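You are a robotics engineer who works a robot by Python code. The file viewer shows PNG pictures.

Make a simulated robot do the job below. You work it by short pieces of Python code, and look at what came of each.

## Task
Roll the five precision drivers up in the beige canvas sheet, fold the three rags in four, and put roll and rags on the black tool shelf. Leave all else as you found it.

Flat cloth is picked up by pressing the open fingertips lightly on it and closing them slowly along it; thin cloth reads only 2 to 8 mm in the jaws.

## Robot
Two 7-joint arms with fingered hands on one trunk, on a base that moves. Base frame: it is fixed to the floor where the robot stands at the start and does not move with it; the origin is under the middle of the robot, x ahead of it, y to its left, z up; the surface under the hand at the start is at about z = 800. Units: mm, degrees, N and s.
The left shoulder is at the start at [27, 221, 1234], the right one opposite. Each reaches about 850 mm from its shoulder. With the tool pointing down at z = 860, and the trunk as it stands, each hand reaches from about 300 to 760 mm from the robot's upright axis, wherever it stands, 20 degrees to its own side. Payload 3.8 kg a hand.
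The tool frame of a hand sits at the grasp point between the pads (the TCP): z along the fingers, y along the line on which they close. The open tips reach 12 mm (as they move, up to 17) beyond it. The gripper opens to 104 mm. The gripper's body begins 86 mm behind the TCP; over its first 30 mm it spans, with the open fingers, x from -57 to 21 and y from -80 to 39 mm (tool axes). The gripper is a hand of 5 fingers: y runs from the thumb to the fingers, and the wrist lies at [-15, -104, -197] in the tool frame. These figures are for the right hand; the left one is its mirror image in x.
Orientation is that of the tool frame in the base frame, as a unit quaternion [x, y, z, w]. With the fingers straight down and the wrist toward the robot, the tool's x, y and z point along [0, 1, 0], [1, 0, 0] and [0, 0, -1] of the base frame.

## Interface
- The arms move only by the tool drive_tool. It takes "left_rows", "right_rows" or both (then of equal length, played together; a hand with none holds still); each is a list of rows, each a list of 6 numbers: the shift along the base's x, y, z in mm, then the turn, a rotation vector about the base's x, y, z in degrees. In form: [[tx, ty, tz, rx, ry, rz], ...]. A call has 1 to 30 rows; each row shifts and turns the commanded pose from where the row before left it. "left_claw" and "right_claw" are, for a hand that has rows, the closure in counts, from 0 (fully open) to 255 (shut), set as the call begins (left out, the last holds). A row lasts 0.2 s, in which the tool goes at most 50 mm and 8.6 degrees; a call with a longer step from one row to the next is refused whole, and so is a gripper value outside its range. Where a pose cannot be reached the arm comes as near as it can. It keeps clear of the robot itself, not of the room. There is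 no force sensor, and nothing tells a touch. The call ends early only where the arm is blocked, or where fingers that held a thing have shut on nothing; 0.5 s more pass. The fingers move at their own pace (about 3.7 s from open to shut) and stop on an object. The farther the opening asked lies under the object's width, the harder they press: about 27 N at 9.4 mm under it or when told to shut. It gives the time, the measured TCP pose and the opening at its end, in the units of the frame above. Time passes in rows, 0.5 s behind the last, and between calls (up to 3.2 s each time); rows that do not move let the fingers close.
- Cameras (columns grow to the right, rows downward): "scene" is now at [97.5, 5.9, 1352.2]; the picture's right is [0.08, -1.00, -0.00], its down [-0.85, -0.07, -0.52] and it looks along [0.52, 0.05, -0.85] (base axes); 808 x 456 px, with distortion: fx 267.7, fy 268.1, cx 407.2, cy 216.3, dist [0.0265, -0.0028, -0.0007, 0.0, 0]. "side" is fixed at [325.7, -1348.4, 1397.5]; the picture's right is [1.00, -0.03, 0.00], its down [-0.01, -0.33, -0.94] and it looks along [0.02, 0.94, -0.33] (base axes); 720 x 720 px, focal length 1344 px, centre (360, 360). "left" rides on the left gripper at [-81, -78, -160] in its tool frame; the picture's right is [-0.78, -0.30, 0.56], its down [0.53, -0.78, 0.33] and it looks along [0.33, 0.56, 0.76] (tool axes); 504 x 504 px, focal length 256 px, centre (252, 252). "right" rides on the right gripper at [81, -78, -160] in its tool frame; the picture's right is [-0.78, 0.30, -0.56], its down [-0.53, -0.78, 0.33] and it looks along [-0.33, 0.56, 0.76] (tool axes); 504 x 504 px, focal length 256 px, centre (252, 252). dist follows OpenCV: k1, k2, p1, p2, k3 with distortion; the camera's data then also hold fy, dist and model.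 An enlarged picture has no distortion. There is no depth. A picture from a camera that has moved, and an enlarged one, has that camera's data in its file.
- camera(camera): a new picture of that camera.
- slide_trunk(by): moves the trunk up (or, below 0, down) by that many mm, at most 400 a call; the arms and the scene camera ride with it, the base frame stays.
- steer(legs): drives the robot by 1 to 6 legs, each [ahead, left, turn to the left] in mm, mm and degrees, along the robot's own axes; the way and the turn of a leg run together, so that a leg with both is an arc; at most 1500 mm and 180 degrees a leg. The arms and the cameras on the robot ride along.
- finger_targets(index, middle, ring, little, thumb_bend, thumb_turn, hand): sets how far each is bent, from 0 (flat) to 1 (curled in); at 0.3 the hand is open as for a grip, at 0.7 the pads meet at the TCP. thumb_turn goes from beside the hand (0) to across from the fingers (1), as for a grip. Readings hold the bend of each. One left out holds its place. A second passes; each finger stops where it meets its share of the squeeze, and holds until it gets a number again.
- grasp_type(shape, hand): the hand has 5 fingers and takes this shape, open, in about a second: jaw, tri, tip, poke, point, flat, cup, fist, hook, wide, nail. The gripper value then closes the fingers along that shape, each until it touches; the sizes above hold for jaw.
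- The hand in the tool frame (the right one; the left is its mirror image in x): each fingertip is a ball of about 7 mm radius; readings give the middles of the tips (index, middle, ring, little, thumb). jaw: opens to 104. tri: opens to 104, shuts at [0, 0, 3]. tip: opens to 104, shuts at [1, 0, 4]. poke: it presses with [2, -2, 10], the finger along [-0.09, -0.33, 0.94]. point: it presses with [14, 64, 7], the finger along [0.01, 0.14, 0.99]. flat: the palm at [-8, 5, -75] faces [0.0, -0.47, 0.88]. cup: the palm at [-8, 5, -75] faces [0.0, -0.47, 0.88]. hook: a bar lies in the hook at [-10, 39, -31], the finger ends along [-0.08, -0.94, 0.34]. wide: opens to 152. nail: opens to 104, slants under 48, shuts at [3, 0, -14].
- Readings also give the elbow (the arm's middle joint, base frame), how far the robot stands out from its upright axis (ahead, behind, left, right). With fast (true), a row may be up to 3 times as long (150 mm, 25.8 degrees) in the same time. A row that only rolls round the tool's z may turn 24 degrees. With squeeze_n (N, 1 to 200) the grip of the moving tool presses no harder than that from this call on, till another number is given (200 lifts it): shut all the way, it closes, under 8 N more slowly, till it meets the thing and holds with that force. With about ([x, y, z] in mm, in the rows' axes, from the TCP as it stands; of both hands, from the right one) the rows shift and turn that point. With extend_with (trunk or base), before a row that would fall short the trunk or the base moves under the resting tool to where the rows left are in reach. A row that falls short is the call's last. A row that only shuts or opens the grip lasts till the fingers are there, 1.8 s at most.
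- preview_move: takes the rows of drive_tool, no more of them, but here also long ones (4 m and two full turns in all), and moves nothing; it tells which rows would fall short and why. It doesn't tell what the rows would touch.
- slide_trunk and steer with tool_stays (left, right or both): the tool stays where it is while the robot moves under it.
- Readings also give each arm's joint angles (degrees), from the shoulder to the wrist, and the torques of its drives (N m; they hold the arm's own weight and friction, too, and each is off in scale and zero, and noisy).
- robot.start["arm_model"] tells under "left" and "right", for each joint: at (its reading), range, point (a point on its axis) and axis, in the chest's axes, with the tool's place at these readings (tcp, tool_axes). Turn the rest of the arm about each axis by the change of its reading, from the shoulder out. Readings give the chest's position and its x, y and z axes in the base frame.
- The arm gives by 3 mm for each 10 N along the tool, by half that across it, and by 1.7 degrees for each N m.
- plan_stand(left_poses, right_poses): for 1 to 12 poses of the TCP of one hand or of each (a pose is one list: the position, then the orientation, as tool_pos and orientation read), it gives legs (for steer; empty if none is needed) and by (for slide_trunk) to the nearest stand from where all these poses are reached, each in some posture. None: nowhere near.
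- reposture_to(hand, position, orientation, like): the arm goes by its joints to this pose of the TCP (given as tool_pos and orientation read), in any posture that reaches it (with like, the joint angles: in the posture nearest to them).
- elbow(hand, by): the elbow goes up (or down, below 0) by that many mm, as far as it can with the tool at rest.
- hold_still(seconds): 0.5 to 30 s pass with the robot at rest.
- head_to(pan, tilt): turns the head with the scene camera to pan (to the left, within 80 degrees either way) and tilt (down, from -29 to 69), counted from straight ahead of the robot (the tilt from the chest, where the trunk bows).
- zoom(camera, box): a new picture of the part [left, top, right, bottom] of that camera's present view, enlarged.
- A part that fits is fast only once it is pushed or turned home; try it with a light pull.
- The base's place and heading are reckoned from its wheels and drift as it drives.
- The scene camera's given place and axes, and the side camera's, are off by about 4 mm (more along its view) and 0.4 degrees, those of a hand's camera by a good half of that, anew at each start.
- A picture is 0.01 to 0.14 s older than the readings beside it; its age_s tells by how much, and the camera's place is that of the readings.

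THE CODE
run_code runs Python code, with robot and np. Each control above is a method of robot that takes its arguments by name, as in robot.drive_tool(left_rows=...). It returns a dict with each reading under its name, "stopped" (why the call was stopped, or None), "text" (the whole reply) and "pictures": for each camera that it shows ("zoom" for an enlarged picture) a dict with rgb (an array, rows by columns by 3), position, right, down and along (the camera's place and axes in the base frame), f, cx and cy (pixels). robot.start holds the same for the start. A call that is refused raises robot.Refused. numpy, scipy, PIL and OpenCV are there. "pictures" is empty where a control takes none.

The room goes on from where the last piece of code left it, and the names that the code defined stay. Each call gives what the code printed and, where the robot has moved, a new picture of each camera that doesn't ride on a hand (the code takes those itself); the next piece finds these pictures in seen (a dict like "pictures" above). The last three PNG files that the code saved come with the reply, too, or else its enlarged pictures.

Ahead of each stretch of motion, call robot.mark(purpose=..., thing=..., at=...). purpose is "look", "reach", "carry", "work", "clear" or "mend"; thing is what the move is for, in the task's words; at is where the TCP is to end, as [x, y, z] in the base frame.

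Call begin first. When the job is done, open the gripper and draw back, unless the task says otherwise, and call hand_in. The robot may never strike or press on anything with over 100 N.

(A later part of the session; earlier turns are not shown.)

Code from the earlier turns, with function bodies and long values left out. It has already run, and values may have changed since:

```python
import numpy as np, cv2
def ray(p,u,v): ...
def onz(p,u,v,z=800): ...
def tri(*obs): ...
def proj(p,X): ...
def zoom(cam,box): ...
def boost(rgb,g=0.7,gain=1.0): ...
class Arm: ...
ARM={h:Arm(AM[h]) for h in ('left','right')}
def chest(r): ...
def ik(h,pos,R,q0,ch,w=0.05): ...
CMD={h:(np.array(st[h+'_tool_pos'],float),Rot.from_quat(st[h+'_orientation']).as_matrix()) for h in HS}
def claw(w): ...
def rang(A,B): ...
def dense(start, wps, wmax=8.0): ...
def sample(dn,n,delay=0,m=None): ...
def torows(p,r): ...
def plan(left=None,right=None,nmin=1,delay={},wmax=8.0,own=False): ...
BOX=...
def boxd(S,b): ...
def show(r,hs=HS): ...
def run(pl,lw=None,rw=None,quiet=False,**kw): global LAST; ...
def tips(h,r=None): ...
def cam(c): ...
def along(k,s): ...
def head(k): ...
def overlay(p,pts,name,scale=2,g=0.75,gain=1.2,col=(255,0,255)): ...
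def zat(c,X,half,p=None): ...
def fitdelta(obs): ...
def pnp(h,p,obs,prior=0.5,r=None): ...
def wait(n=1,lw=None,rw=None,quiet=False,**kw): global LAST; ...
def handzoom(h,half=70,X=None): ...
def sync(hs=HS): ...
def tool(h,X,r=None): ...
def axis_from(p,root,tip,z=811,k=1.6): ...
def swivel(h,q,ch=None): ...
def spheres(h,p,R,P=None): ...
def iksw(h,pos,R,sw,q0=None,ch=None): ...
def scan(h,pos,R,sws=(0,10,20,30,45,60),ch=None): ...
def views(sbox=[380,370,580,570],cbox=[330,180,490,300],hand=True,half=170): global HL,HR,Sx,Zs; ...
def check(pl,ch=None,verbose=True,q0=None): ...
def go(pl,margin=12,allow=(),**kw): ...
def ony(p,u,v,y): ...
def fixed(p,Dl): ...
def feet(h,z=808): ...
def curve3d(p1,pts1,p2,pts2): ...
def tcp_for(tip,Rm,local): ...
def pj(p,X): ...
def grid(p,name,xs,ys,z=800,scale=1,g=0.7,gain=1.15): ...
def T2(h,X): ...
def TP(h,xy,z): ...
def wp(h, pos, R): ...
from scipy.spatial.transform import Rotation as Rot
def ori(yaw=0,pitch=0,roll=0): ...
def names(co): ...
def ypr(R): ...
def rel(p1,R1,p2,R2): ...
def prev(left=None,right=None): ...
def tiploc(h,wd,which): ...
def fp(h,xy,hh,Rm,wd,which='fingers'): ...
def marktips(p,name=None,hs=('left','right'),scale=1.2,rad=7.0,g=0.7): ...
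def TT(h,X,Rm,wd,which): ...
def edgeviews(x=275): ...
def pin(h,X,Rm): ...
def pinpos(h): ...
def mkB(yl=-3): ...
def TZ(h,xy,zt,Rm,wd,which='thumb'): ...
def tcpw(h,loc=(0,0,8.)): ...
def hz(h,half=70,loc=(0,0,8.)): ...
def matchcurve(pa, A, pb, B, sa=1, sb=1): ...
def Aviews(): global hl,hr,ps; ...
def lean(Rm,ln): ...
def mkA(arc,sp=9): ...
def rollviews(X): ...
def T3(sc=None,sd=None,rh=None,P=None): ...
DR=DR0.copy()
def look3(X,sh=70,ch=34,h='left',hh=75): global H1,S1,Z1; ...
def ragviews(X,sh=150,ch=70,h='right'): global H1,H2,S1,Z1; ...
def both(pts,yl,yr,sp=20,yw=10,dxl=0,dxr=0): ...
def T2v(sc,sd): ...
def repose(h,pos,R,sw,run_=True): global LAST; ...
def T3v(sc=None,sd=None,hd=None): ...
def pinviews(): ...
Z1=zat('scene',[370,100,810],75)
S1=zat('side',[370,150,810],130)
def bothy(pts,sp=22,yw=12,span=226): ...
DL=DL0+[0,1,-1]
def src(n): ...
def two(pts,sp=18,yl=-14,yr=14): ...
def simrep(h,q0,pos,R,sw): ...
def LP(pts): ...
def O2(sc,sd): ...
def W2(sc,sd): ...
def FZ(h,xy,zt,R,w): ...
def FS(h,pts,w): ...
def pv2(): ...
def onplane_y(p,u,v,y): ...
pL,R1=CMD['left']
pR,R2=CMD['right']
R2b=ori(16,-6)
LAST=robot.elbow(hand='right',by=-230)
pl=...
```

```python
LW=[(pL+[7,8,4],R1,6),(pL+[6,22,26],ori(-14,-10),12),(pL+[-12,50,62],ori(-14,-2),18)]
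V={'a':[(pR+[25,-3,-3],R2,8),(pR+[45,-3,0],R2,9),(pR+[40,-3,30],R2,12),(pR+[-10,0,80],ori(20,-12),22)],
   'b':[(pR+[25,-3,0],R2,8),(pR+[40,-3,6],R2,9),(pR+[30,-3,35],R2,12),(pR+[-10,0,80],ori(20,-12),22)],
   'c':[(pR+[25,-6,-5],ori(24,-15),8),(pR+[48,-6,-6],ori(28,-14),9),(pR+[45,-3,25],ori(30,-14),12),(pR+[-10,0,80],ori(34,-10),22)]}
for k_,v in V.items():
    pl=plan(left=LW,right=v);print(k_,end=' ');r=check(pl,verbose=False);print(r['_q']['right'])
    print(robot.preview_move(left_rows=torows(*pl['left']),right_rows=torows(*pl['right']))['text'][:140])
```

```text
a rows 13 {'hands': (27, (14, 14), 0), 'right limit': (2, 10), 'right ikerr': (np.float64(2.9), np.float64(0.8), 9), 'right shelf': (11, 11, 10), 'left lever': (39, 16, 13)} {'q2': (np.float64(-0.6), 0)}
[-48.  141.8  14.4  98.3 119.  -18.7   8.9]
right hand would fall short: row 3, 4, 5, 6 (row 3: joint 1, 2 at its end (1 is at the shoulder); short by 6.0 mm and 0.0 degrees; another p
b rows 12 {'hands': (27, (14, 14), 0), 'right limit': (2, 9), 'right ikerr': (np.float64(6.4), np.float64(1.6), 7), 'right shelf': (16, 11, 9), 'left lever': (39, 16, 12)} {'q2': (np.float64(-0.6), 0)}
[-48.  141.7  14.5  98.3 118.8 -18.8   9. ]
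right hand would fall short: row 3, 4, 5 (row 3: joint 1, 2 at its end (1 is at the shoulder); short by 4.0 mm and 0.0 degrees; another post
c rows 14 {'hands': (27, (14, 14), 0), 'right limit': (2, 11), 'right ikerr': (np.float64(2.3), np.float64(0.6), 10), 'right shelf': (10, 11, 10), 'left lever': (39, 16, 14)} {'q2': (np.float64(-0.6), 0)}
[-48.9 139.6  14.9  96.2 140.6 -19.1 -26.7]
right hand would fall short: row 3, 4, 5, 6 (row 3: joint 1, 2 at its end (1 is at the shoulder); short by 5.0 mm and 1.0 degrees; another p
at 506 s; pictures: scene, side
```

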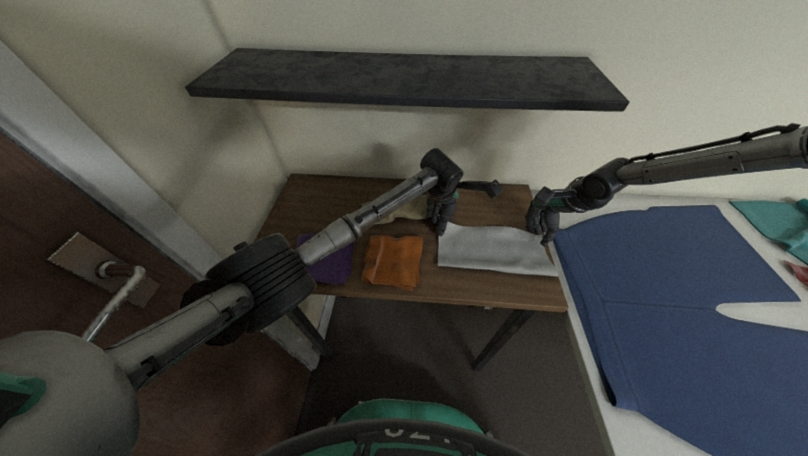

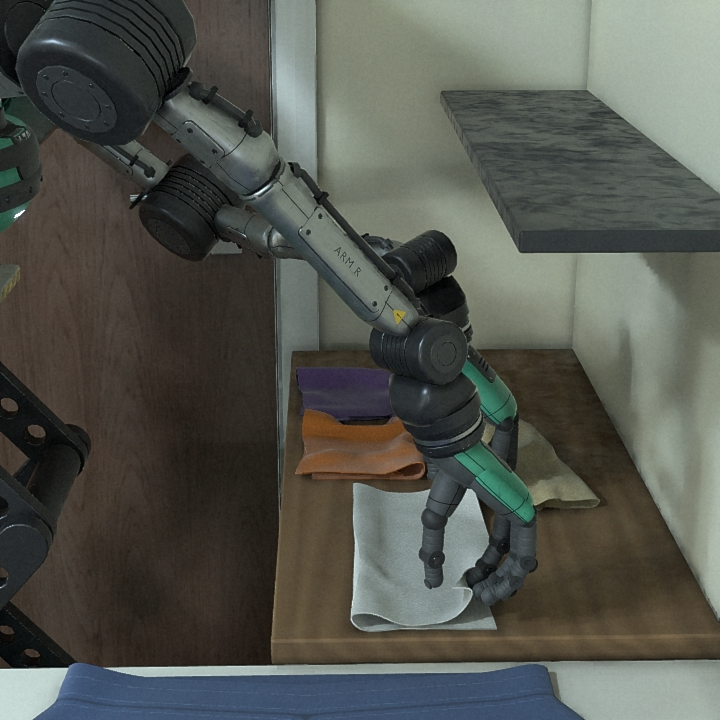

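```python
v=[(pR+[12,-2,9],ori(16,-11),7),(pR+[20,-2,26],ori(16,-6),10),(pR+[5,0,62],ori(18,-3),16),(pR+[-40,5,100],ori(22,-2),22)]
pl=plan(left=LW,right=v)
go(pl)
ragviews([410,-205,815],sh=110,ch=56)
```

```text
left end q [ 43.8  16.1 -52.8  93.1  19.8 -77.9  39.3] elbow [ 147.   234.6 1028.4]
right end q [-36.7 135.4   5.9 112.8  77.6  -8.3  44. ] elbow [ 103.8 -468.4 1376.9]
rows 11 {'hands': (27, (14, 14), 0), 'right limit': (2, 7), 'left lever': (39, 16, 11)} {'q2': (np.float64(-0.6), 0)}
t 508.9 stopped None chest [-92.6, -44.2, 1235.9]
left [443.5 -52.6 892.8] err [-0.  -0.1  0.2] 0.2 w 24.1 elbow [146.9, 235.1, 1026.9] q [43.8, 16.0, -52.5, 93.3, 19.8, -78.2, 39.2] tq [13.05, -1.12, 5.35, 5.71, -0.29, 0.44, -0.05]
    tips [[-5.8, 19.4, 3.8], [11.0, 19.0, 4.0], [26.6, 20.2, -0.4], [42.7, 20.8, -11.8], [-0.1, -20.0, 2.9]]
right [ 396.3 -323.4  939.4] err [-0.2  2.   1.3] 0.5 w 24.0 elbow [88.1, -495.0, 1349.9] q [-38.2, 127.0, 12.5, 113.0, 80.4, -16.6, 35.7] tq [11.68, 5.78, 7.74, -2.19, 0.1, 0.68, 0.02]
    tips [[6.6, 18.7, 4.2], [-11.0, 19.0, 4.6], [-28.3, 19.8, 0.7], [-41.4, 21.4, -11.8], [0.4, -21.6, 2.5]]
at 509 s; pictures: scene, side, c.png, a.png, b.png
```

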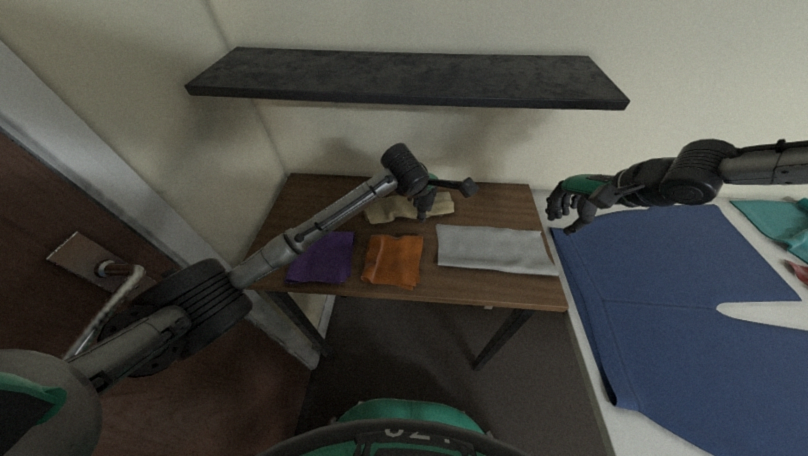

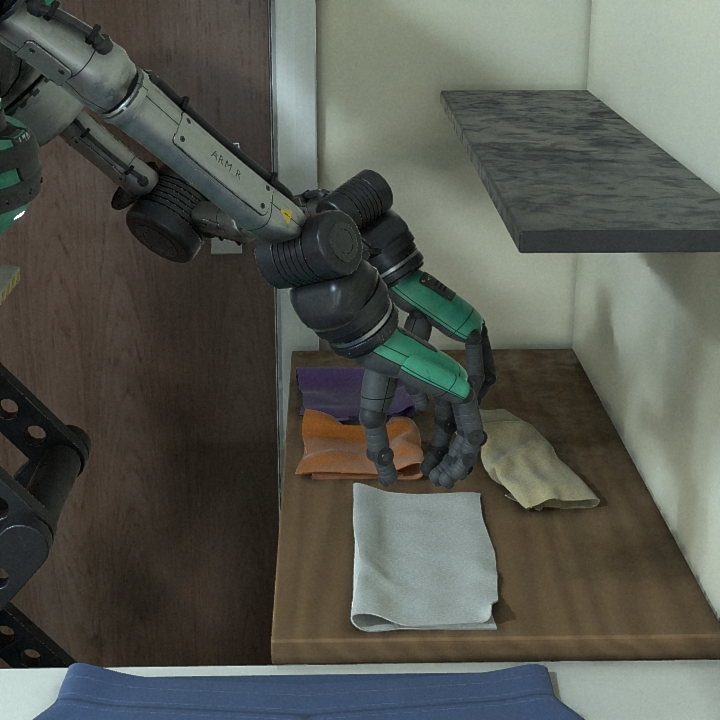

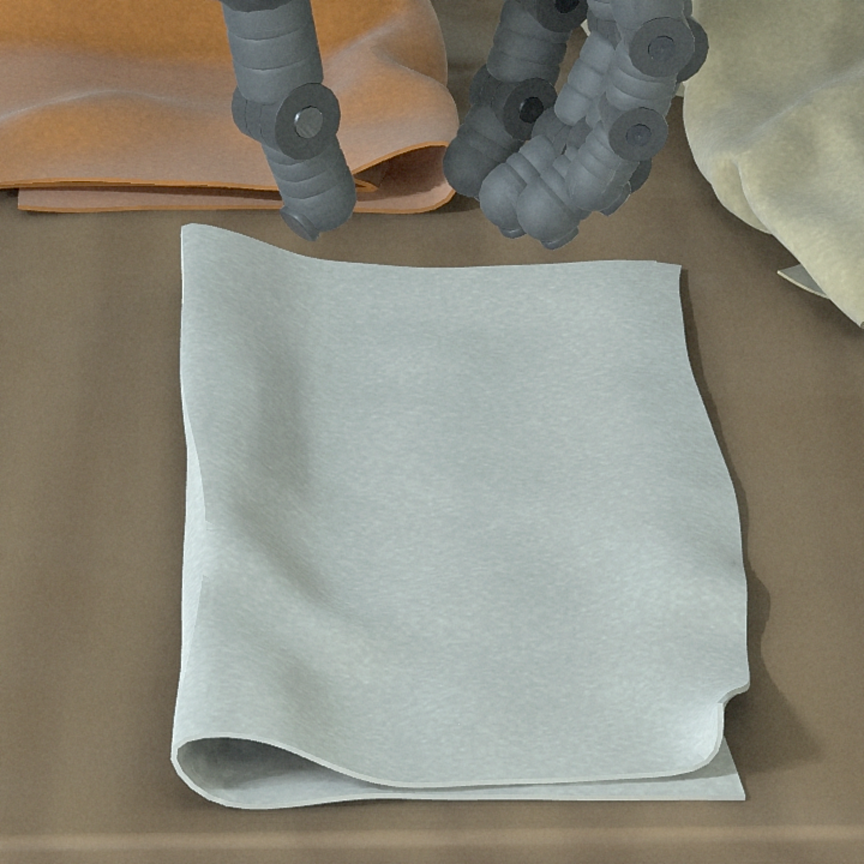

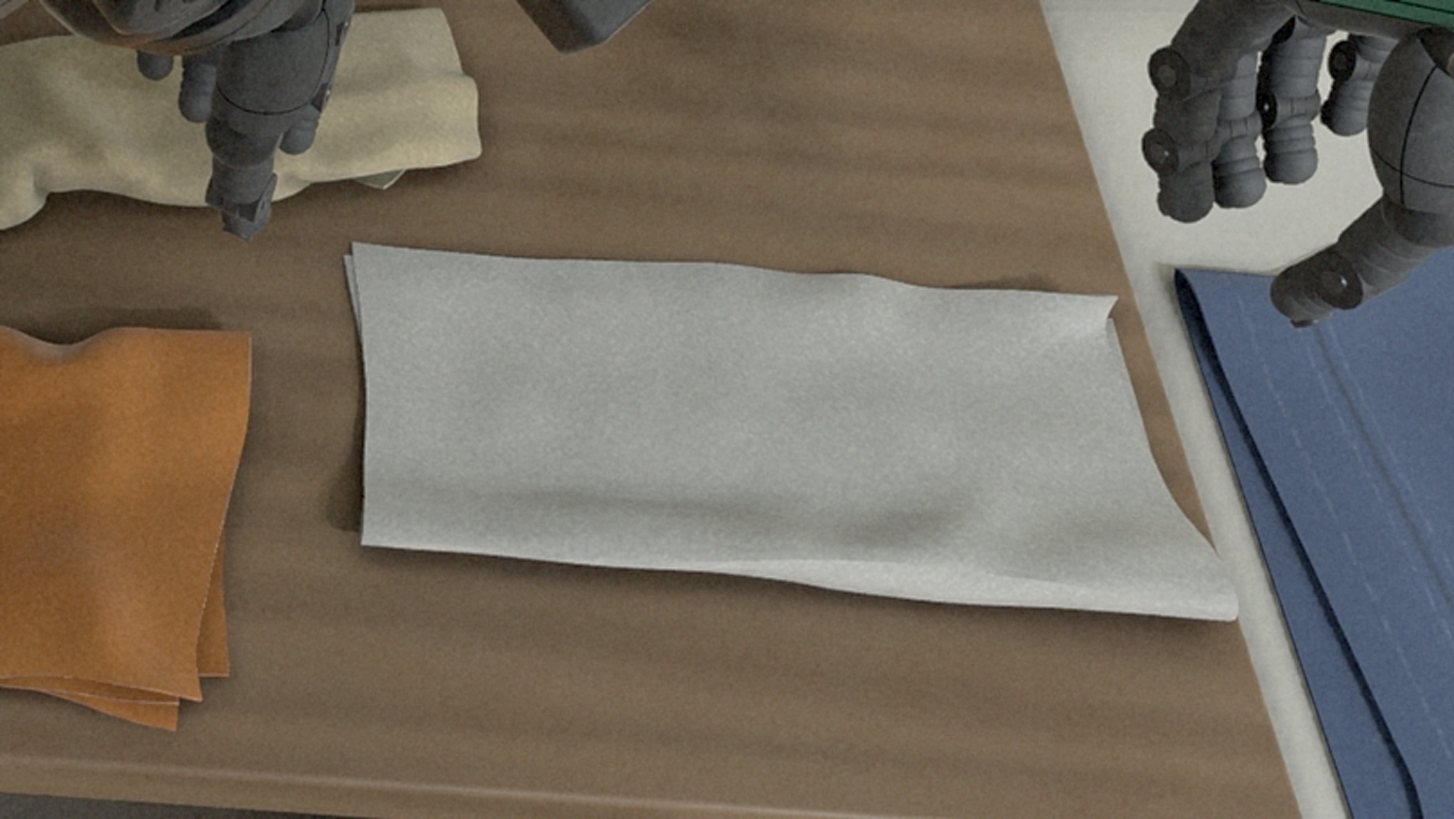

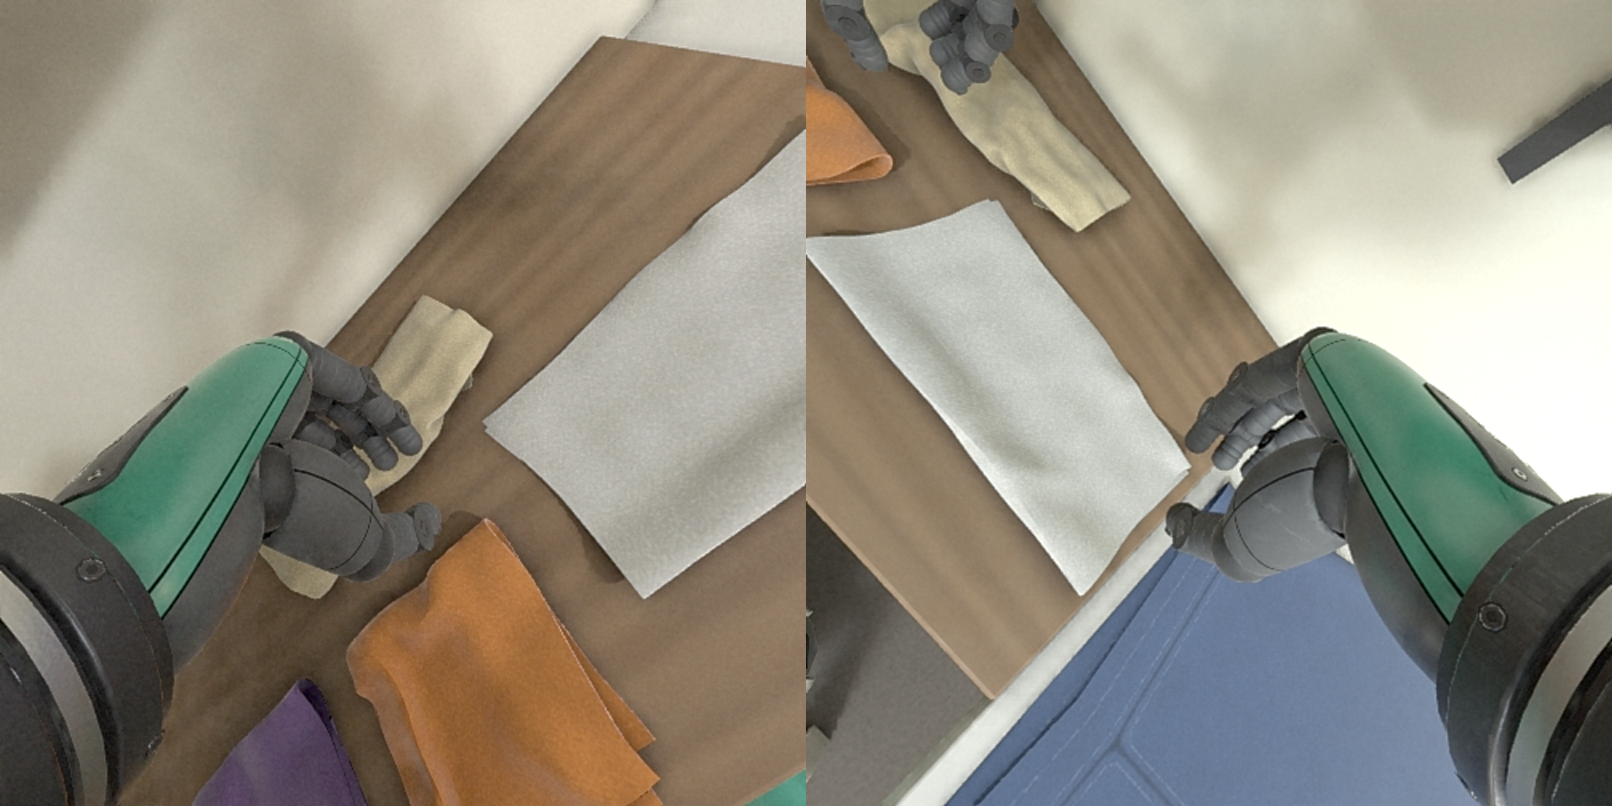

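```python
c_FL=T2v((353,243),(681,266));c_FR=onz(S1,745/1.2,799/1.2,799);c_NL=T2v((362,545),(184,228));c_NR=T2v((1237,612),(174,752))
print(c_FL,c_FR,c_NL,c_NR,onz(Z1,760/1.8,268/1.8,802),onz(Z1,760/1.8,578/1.8,812))
Rg=ori(89,0.8);pg=T2('right',[408,-212,0]);pg[2]=812.8
for sw in (30,45): repose('right',pg+[0,0,70],Rg,sw,run_=False)
print(robot.plan_stand(right_poses=[[*map(float,pin('right',X,ori(4,p))),*map(float,Rot.from_matrix(ori(4,p)).as_quat())] for X,p in (((425,-283,1235),-12),((500,-283,1205),-12),((590,-283,1172),-14))]))
```

```text
(array([484.9, -79.2, 799.1]), [0.2, 0.2]) [ 468.7 -349.3  799. ] (array([352. , -81.7, 812.2]), [1.1, 1.1]) (array([ 345.5, -351.5,  814.2]), [0.8, 0.8]) [ 482.1 -225.9  802. ] [ 348.5 -206.8  812. ]
repose q [-146.8  156.2  163.7   82.8   66.5  -94.8  -69.9] elbow [ 105.4 -376.  1012.9] {'shelf': (-4, 11, np.float64(0.9)), 'hands': (-37, np.float64(0.6))} path [[ 397. -323.  940.]
 [ 438. -209.  945.]
 [ 451. -110.  969.]
 [ 456. -111.  970.]
 [ 411. -215.  883.]]
repose q [-142.2  146.5  150.7   82.8   78.2  -85.9  -67.1] elbow [ 109.8 -414.5 1040.4] {'shelf': (2, 11, np.float64(0.85)), 'hands': (-16, np.float64(0.6))} path [[ 397. -323.  940.]
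 [ 431. -228.  934.]
 [ 442. -148.  942.]
 [ 442. -140.  938.]
 [ 411. -215.  883.]]
{'stopped': None, 'text': 'legs: [[150.0, 0.0, 0.0]]\nby: 0.0', 'legs': [[150.0, 0.0, 0.0]], 'by': 0.0, 'pictures': {}}
at 509 s; pictures: scene, side
```

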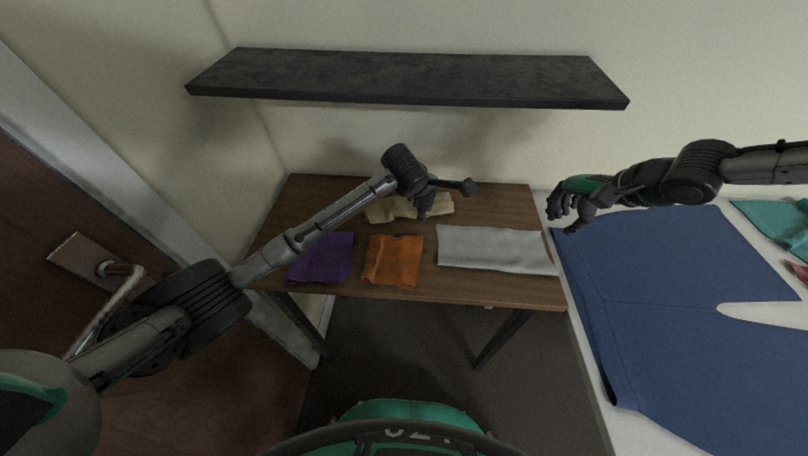

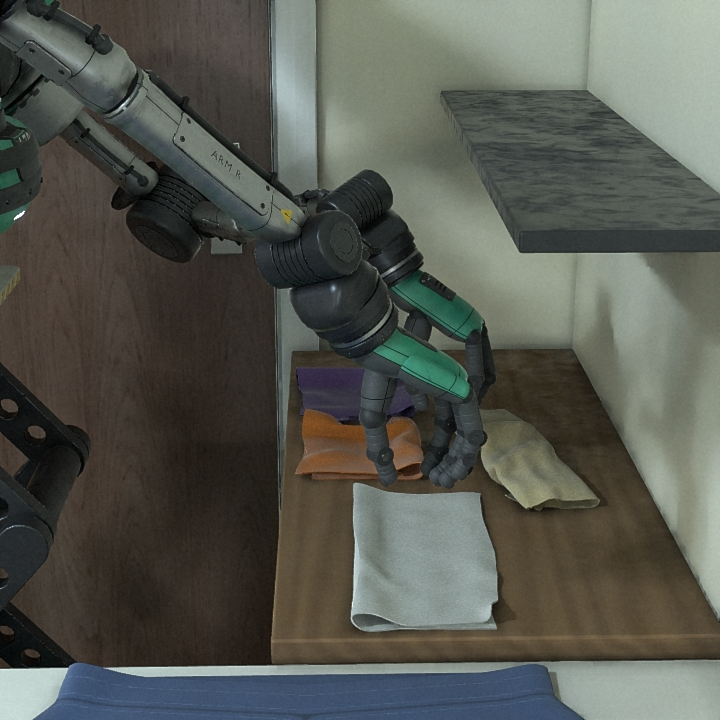

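```python
qn=np.array([27,50,-36,89,89,-68,-69.])
def simrep2(h,q0,q1,ch=None):
    c,C=ch or chest(LAST);res={};path=[]
    o='right' if h=='left' else 'left'
    for t in np.linspace(0,1,21):
        tp,Rq,P=ARM[h].fk(q0+(q1-q0)*t,True);tp=C@tp+c;S_=spheres(h,tp,C@Rq,P@C.T+c);path.append(tp)
        for k,b in BOX.items():
            d,j=boxd(S_,b)
            if d<res.get(k,(60,))[0]: res[k]=(round(d),j,round(float(t),2))
    print('  rep',res,np.array(path)[::4].round().tolist())
pg=T2('right',[414,-215,0]);pg[2]=812.8;Rg=ori(88,0.8)
for sw in (35,50,65):
    q1,e,E=iksw('right',pg+[-12,0,45],Rg,sw,q0=qn);print(sw,q1,e,E);simrep2('right',np.array(LAST['right_joint angles']),q1)
c,C=chest(LAST);print(c,C)
for dz in (140,):
  for X,p in (((425,-283,1235),-8),((500,-283,1205),-10),((590,-283,1172),-12),((590,-283,1172),-18),((602,-283,1178),-6)):
    for sw in (30,60):
        q1,e,E=iksw('right',pin('right',X,ori(4,p)),ori(4,p),sw,q0=np.array([30,40,-30,80,40,-70,10.]),ch=(c+[0,0,dz],C));print(dz,X,p,sw,q1,round(e,1),E)
```

```text
35 [ 31.4  27.  -19.8  82.4  69.2 -89.5 -70.4] 3.032708064369786e-13 [  95.2 -389.2 1012.8]
  rep {'table': (41, 1, 0.8), 'shelf': (50, 11, 1.0)} [[397.0, -323.0, 940.0], [403.0, -464.0, 960.0], [373.0, -525.0, 925.0], [360.0, -490.0, 865.0], [378.0, -375.0, 832.0], [405.0, -218.0, 858.0]]
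50 [ 36.8  36.3 -33.5  82.4  80.8 -80.5 -68. ] 8.304646930508808e-11 [ 102.1 -425.2 1042.6]
  rep {'table': (43, 1, 0.8), 'shelf': (50, 11, 1.0)} [[397.0, -323.0, 940.0], [399.0, -464.0, 957.0], [368.0, -520.0, 920.0], [358.0, -480.0, 864.0], [378.0, -367.0, 834.0], [405.0, -218.0, 858.0]]
65 [ 45.9  44.  -50.2  82.4  92.4 -71.1 -67.4] 8.862350318523639e-10 [ 112.9 -452.2 1079.9]
  rep {'table': (45, 1, 0.8), 'shelf': (50, 11, 1.0)} [[397.0, -323.0, 940.0], [394.0, -466.0, 955.0], [363.0, -518.0, 917.0], [356.0, -471.0, 861.0], [379.0, -357.0, 835.0], [405.0, -218.0, 858.0]]
[ -92.6  -44.2 1235.9] [[ 1.   0.   0.1]
 [-0.   1.  -0. ]
 [-0.1  0.   1. ]]
140 (425, -283, 1235) -8 30 [  49.    29.   -12.9  107.    36.6 -113.6   18.4] 0.0 [ 151.3 -401.5 1213.1]
140 (425, -283, 1235) -8 60 [ 63.3  51.8 -38.8 107.   60.4 -96.5  33.9] 0.0 [ 126.8 -483.8 1295.8]
140 (500, -283, 1205) -10 30 [  56.7   24.7  -19.    86.    32.7 -103.4   12.6] 0.0 [ 179.2 -379.2 1235.2]
140 (500, -283, 1205) -10 60 [ 70.9  42.7 -48.1  86.   57.5 -89.7  26.2] 0.0 [ 166.2 -447.4 1303.9]
140 (590, -283, 1172) -12 30 [ 72.5  16.1 -26.1  48.7  30.7 -86.9   3.9] 0.0 [ 221.7 -334.3 1297.1]
140 (590, -283, 1172) -12 60 [ 81.7  25.9 -56.5  48.7  57.4 -78.8  12.3] 0.0 [ 217.8 -370.9 1333.8]
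140 (590, -283, 1172) -18 30 [ 81.2  11.7 -28.1  31.9  31.1 -86.5   0.1] 0.0 [ 234.4 -311.6 1337.7]
140 (590, -283, 1172) -18 60 [ 87.3  18.  -58.4  31.9  59.5 -81.    5.6] 0.0 [ 232.2 -332.1 1358.3]
140 (602, -283, 1178) -6 30 [ 69.6  17.6 -25.2  54.3  30.2 -83.    5.1] 0.0 [ 215.7 -342.  1284.3]
140 (602, -283, 1178) -6 60 [ 79.7  28.5 -55.6  54.3  55.5 -74.3  14.6] 0.0 [ 211.2 -383.7 1326.2]
at 509 s; pictures: none, as the robot has not moved
```

```python
q=np.array(LAST['right_joint angles']);s0=swivel('right',q)[0];print(s0)
p,R=CMD['right']
for sw in np.linspace(s0,45,10):
    q,e,E=iksw('right',p,R,sw,q0=q);print(round(sw),q,round(e,1),E)
```

```text
131.6
132 [-38.3 126.7  12.2 113.   79.2 -16.3  36.1] 0.0 [  87.7 -496.  1348.1]
122 [-42.7 118.6  20.6 113.   77.5 -23.7  31.6] 0.0 [  73.2 -516.9 1316.8]
112 [-51.8 111.1  33.6 113.   75.  -31.1  27.7] 0.0 [  59.6 -532.  1281.9]
103 [-71.  105.1  56.6 113.   72.2 -38.4  23.9] 0.0 [  47.2 -540.9 1244.6]
93 [-105.1  102.9   94.4  113.    69.1  -45.5   20.2] 0.0 [  36.3 -543.5 1205.8]
83 [-136.4  106.2  129.5  112.9   65.7  -52.5   16.3] 0.0 [  27.3 -539.5 1166.6]
74 [-152.9  112.7  149.7  112.9   62.1  -59.4   12.3] 0.0 [  20.5 -529.1 1128.2]
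64 [-160.6  120.3  161.4  112.9   58.1  -65.9    8. ] 0.0 [  16.  -512.7 1091.7]
55 [-164.4  128.5  169.2  112.9   53.8  -72.2    3.5] 0.0 [  13.9 -490.6 1057.9]
45 [-166.1  136.8  175.2  112.9   49.1  -78.2   -1.4] 0.0 [  14.3 -463.5 1028. ]
at 509 s; pictures: none, as the robot has not moved
```

```python
q0=np.array(LAST['right_joint angles'])
for X,y,sw in (([375,-250,905],80,60),([375,-250,905],80,75),([380,-235,895],86,70)):
    q1,e,E=iksw('right',np.array(X,float),ori(y,0.8),sw,q0=qn);print(X,sw,q1,E);simrep2('right',q0,q1)
pl=plan(left=[(np.array([400,30,905.]),ori(-12,2),28),(np.array([345,120,905.]),ori(-6,10),28)]);r=check(pl)
```

```text
[375, -250, 905] 60 [ 33.   50.2 -32.1  97.5  87.5 -75.4 -55.8] [  66.4 -479.8 1072.9]
  rep {} [[397.0, -323.0, 940.0], [392.0, -434.0, 957.0], [365.0, -477.0, 937.0], [352.0, -449.0, 904.0], [360.0, -364.0, 887.0], [375.0, -250.0, 905.0]]
[375, -250, 905] 75 [ 46.7  59.  -52.6  97.5  98.2 -64.8 -56.4] [  76.5 -503.7 1121.8]
  rep {} [[397.0, -323.0, 940.0], [389.0, -441.0, 958.0], [361.0, -482.0, 938.0], [350.0, -448.0, 904.0], [361.0, -360.0, 888.0], [375.0, -250.0, 905.0]]
[380, -235, 895] 70 [ 45.7  53.  -50.   93.2  96.1 -70.  -61.6] [  90.8 -485.2 1103. ]
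  rep {'shelf': (49, 11, 1.0)} [[397.0, -323.0, 940.0], [389.0, -448.0, 956.0], [360.0, -491.0, 931.0], [350.0, -452.0, 891.0], [363.0, -354.0, 874.0], [380.0, -235.0, 895.0]]
left end q [ 14.7  55.4 -38.4 132.6  12.2 -67.1  55. ] elbow [   5.9  406.7 1060.8]
rows 9 {'left lever': (-73, 16, 6), 'left leftwall': (-76, 16, 9)} {'q2': (np.float64(16.0), 0)}
at 509 s; pictures: none, as the robot has not moved
```

```python
for X,y,p,sw in (([350,110,915],-6,10,10),([345,120,920],-4,16,12)):
    repose('left',np.array(X,float),ori(y,p),sw,run_=False)
```

```text
repose q [ -5.1  10.8 -11.  132.5   1.2 -75.3  10.7] elbow [-66.7 226.1 944.7] {'lever': (39, 16, np.float64(0.0))} path [[444. -52. 893.]
 [417. -53. 902.]
 [399. -23. 910.]
 [380.  34. 914.]
 [350. 110. 915.]]
repose q [-11.1  13.4 -10.3 135.8  -1.6 -66.9  14.5] elbow [-95.8 239.7 950.3] {'lever': (39, 16, np.float64(0.0))} path [[444. -52. 893.]
 [416. -53. 898.]
 [397. -21. 906.]
 [376.  40. 912.]
 [345. 120. 920.]]
at 509 s; pictures: none, as the robot has not moved
```

```python
robot.mark(purpose='clear',thing='white rag: left hand out of the way',at=[350,110,915])
repose('left',np.array([350,110,915.]),ori(-6,10),10)
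robot.mark(purpose='reach',thing='white rag: middle of the strip',at=[414,-215,808])
X=np.array([378,-245,902.]);R_=ori(82,0.8)
q1,e,E=iksw('right',X,R_,58,q0=qn);simrep2('right',np.array(LAST['right_joint angles']),q1)
LAST=robot.reposture_to(hand='right',position=[float(v) for v in X],orientation=[float(v) for v in Rot.from_matrix(R_).as_quat()],like=[float(v) for v in q1]);CMD['right']=(X,R_);show(LAST,['right'])
pl=plan(right=[(pg+[-8,-4,45],Rg,12),(pg+[0,0,20],Rg,7)],nmin=9)
go(pl,rw=72)
look3([414,-215,810],sh=100,ch=50,h='right',hh=130)
```

```text
repose q [ -5.1  10.8 -11.  132.5   1.2 -75.3  10.7] elbow [-66.7 226.1 944.7] {'lever': (39, 16, np.float64(0.0))} path [[444. -52. 893.]
 [417. -53. 902.]
 [399. -23. 910.]
 [380.  34. 914.]
 [350. 110. 915.]]
t 511.1 stopped None chest [-92.6, -44.1, 1236.1]
left [350.4 110.  914.5] err [ 0.4  0.  -0.5] 0.3 w 24.1 elbow [-66.9, 227.1, 945.0] q [-5.2, 11.0, -10.8, 132.4, 1.7, -75.0, 10.7] tq [5.92, 0.48, 0.66, 6.5, -0.17, 0.77, 0.02]
    tips [[-5.8, 19.4, 3.8], [11.0, 19.0, 4.0], [26.6, 20.2, -0.4], [42.7, 20.8, -11.8], [-0.1, -20.0, 2.9]]
  rep {'shelf': (55, 11, 1.0)} [[398.0, -323.0, 940.0], [393.0, -439.0, 957.0], [365.0, -483.0, 936.0], [352.0, -453.0, 900.0], [362.0, -364.0, 882.0], [378.0, -245.0, 902.0]]
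t 514.1 stopped None chest [-92.8, -44.2, 1236.1]
right [ 378.5 -244.7  902.1] err [0.5 0.3 0.1] 0.3 w 24.0 elbow [72.2, -469.0, 1064.1] q [33.1, 47.1, -30.8, 95.8, 85.5, -78.1, -57.7] tq [12.65, 5.07, 7.89, 4.48, 0.71, 0.6, 0.04]
    tips [[6.6, 18.7, 4.2], [-11.0, 19.0, 4.6], [-28.3, 19.8, 0.7], [-41.4, 21.4, -11.8], [0.4, -21.6, 2.5]]
right end q [ 39.3  34.8 -37.6  75.6  82.  -77.3 -71.9] elbow [ 111.9 -417.6 1045.1]
rows 10 {'right shelf': (44, 11, 4)} {}
t 516.5 stopped None chest [-92.7, -44.0, 1236.1]
right [ 416.1 -217.8  832.6] err [-0.4  0.2 -0.2] 0.3 w 72.0 elbow [111.1, -417.1, 1044.1] q [39.0, 34.8, -37.2, 75.9, 81.9, -77.3, -72.0] tq [14.02, 3.61, 6.93, 4.41, 0.81, 0.44, -0.05]
    tips [[6.2, 42.3, 3.8], [-11.1, 43.1, 4.7], [-28.2, 42.8, -0.1], [-42.8, 44.3, -12.2], [-0.3, -43.7, 2.8]]
at 516 s; pictures: scene, side, c.png, a.png, b.png
```

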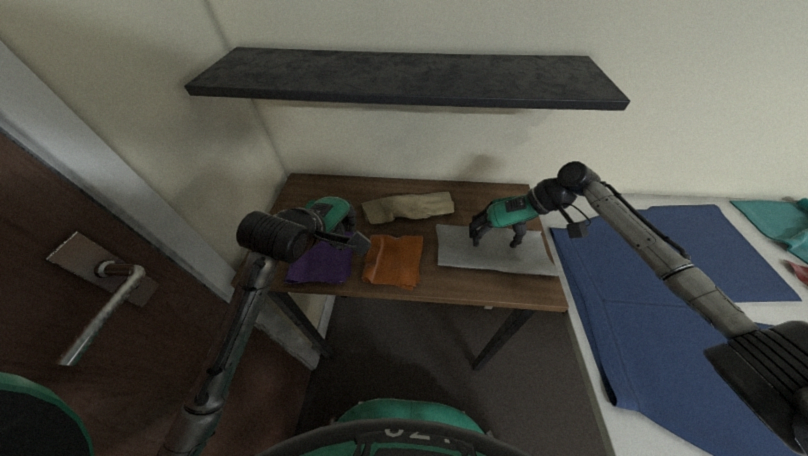

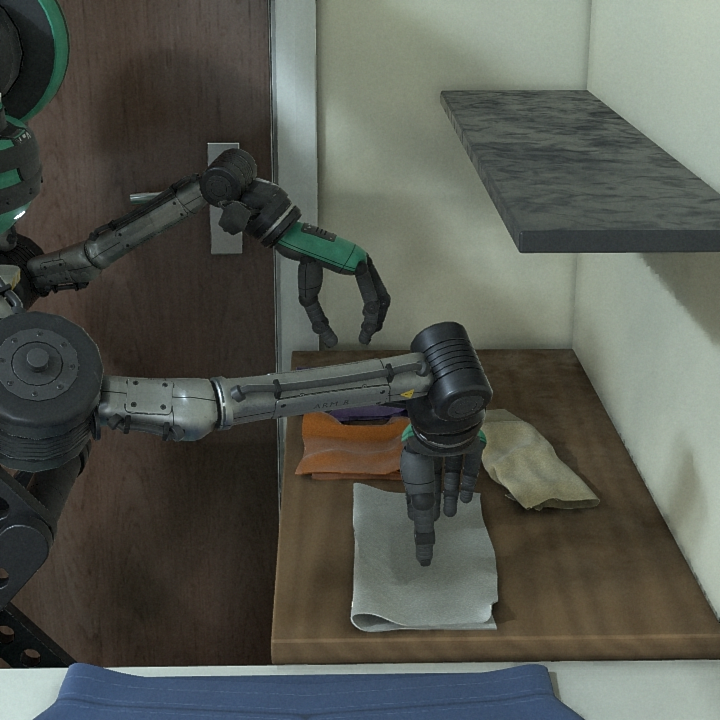

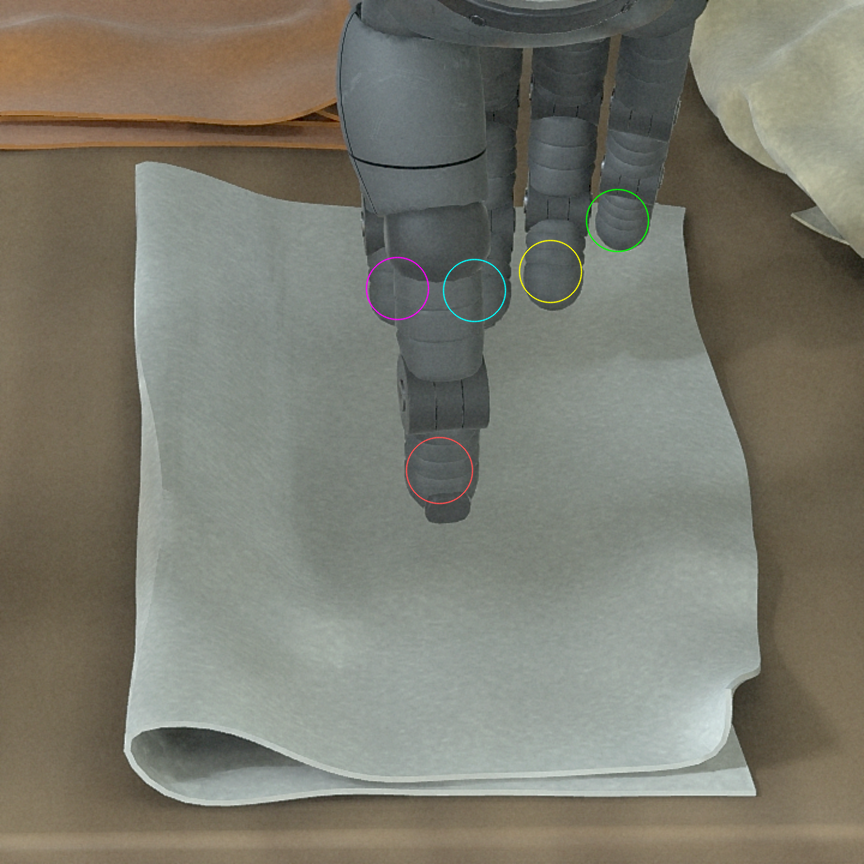

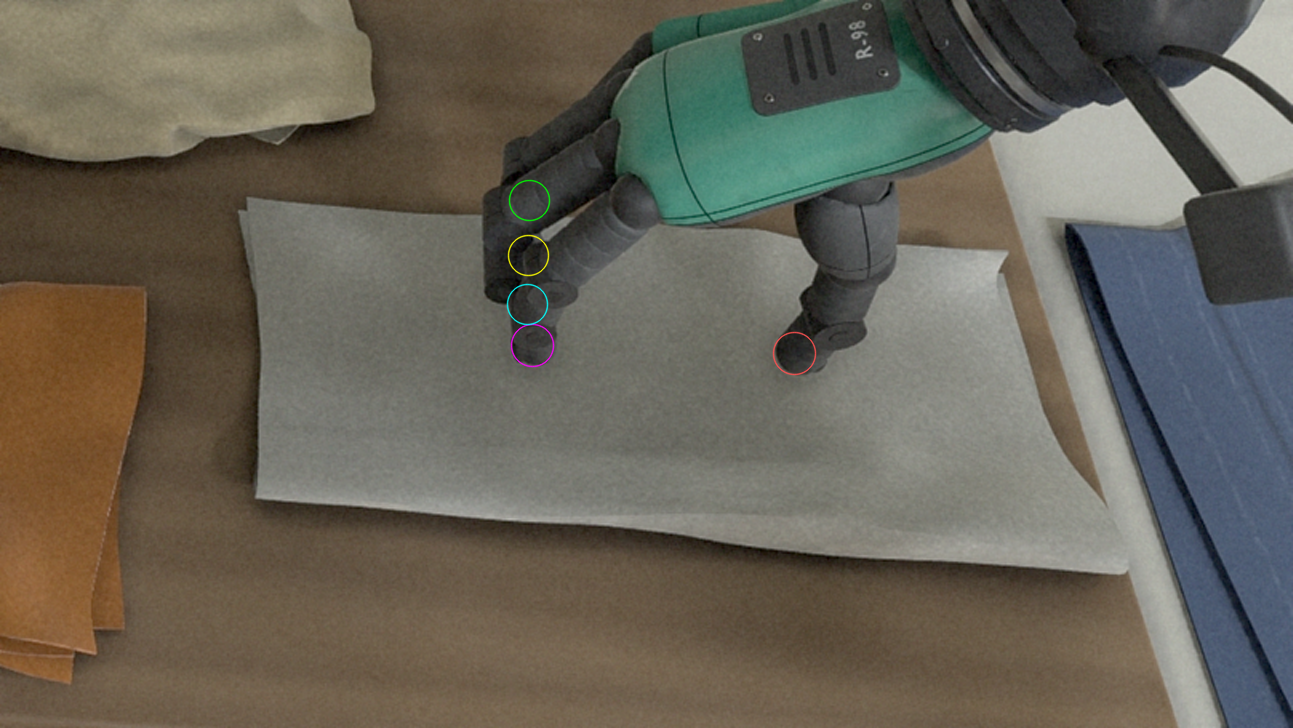

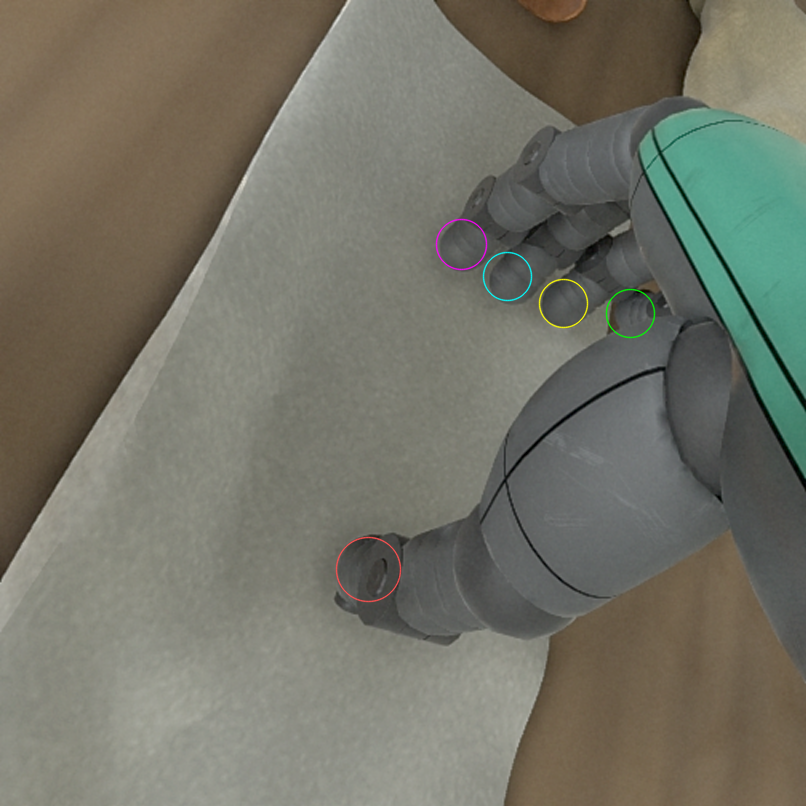

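```python
robot.mark(purpose='work',thing='white rag: pinch the middle of the strip',at=[404,-215,807])
pg2=pg+[-10,0,0]
pl=plan(right=[(pg2+[0,0,9],Rg,7),(pg2,Rg,4)])
go(pl,allow=('right table',))
wait(13,rw=0,squeeze_n=20)
look3([404,-215,810],sh=100,ch=50,h='right',hh=130)
```

```text
right end q [ 36.7  35.  -37.5  76.   81.5 -75.4 -73.2] elbow [ 103.1 -418.1 1038.2]
rows 6 {} {}
t 518.0 stopped None chest [-94.2, -43.9, 1236.3]
right [ 407.  -217.5  816.6] err [0.5 0.5 3.8] 0.5 w 72.0 elbow [103.0, -418.9, 1039.1] q [36.7, 35.1, -37.2, 76.3, 81.6, -75.5, -73.1] tq [11.27, 3.43, 4.59, 3.15, 0.04, 0.55, -0.01]
    tips [[5.7, 41.8, 4.1], [-11.5, 42.2, 3.4], [-28.2, 42.8, -0.1], [-42.8, 44.3, -12.2], [-0.1, -45.5, 2.7]]
t 524.0 stopped None chest [-94.0, -44.0, 1236.2]
right [ 407.1 -217.9  816.5] err [0.6 0.1 3.7] 0.5 w 1.5 elbow [103.0, -418.9, 1039.1] q [36.7, 35.2, -37.2, 76.4, 81.5, -75.5, -73.0] tq [10.65, 2.97, 4.83, 3.57, 0.25, 0.48, -0.07]
    tips [[5.7, 6.4, 2.5], [-11.6, 2.5, 2.6], [-28.4, -0.4, -0.6], [-42.1, 1.5, -12.1], [-0.4, -10.4, 1.6]]
at 524 s; pictures: scene, side, c.png, a.png, b.png
```

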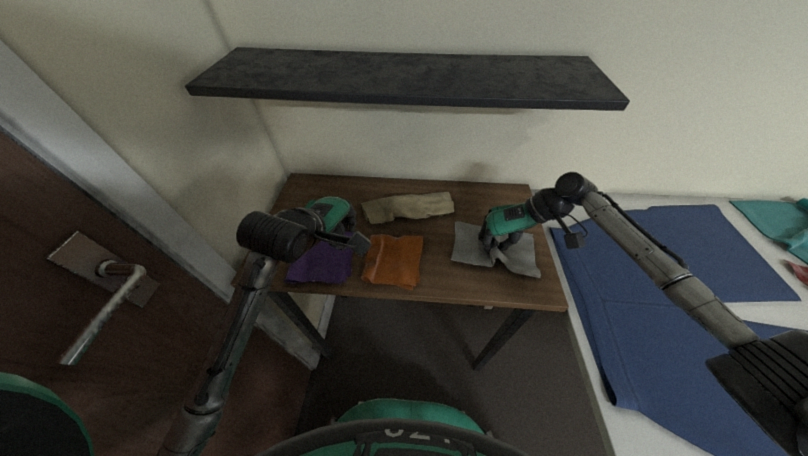

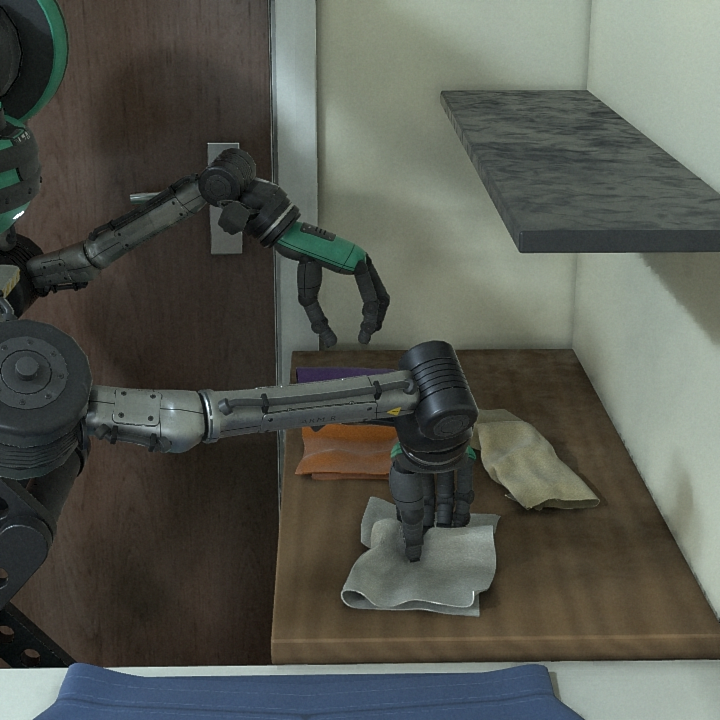

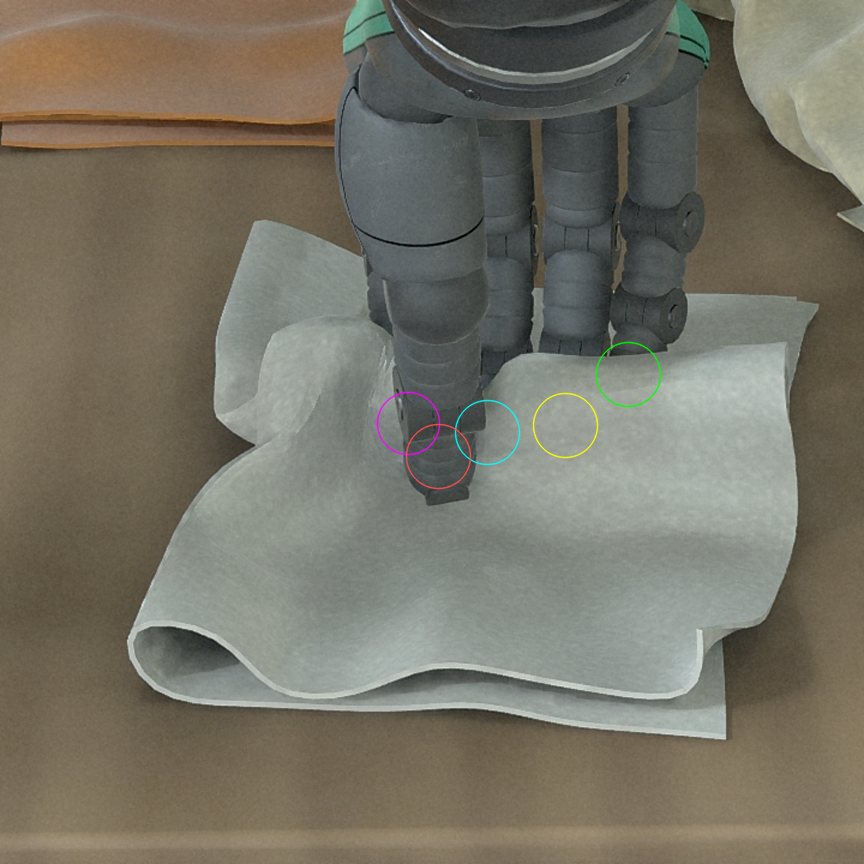

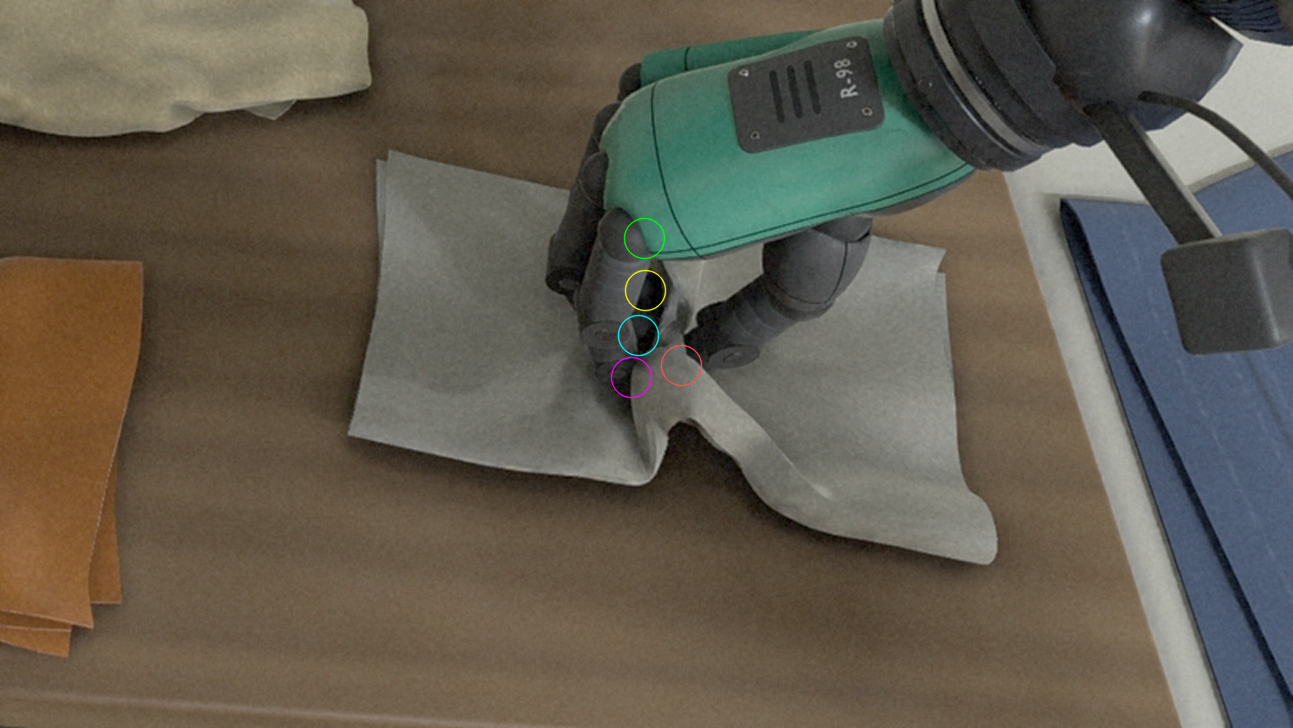

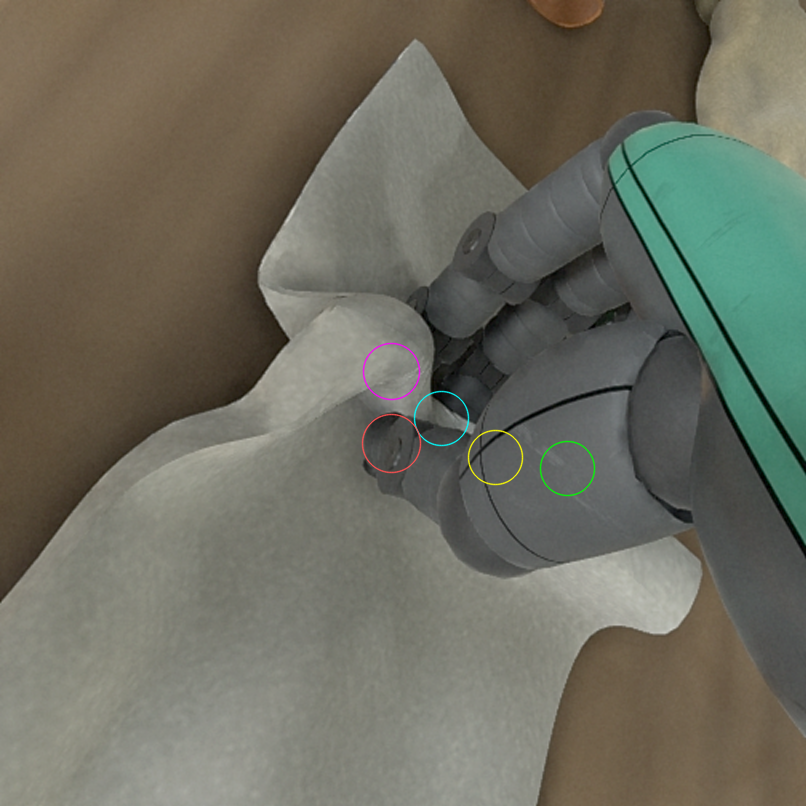

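```python
robot.mark(purpose='work',thing='white rag: second fold, lift by the middle',at=[365,-220,935])
def RP(pts): return plan(right=[(pin('right',X,ori(y,p)),ori(y,p),s) for X,y,p,s in pts])
pl=RP([((404,-215,828),88,0,8),((392,-216,880),87,-3,14),((362,-220,935),82,-7,16)])
go(pl,allow=('right table',))
look3([365,-220,880],sh=110,ch=55,h='right',hh=170)
```

```text
right end q [ 39.5  45.8 -34.2 103.2  79.4 -85.6 -45. ] elbow [  91.9 -463.1 1074.4]
rows 12 {'right shelf': (33, 11, 8)} {}
t 526.9 stopped None chest [-93.0, -43.9, 1236.0]
right [ 364.6 -221.7  944.2] err [-0.1 -0.2 -0.1] 0.1 w 0.0 elbow [91.9, -466.0, 1077.1] q [39.9, 46.6, -35.0, 103.6, 80.1, -84.9, -44.7] tq [12.64, 4.41, 8.6, 4.42, 0.48, 0.7, 0.12]
    tips [[5.1, 7.7, 4.0], [-9.4, 3.8, 6.7], [-27.8, -0.7, -0.3], [-42.1, 1.5, -12.1], [1.0, -8.8, 3.5]]
at 528 s; pictures: scene, side, c.png, a.png, b.png
```

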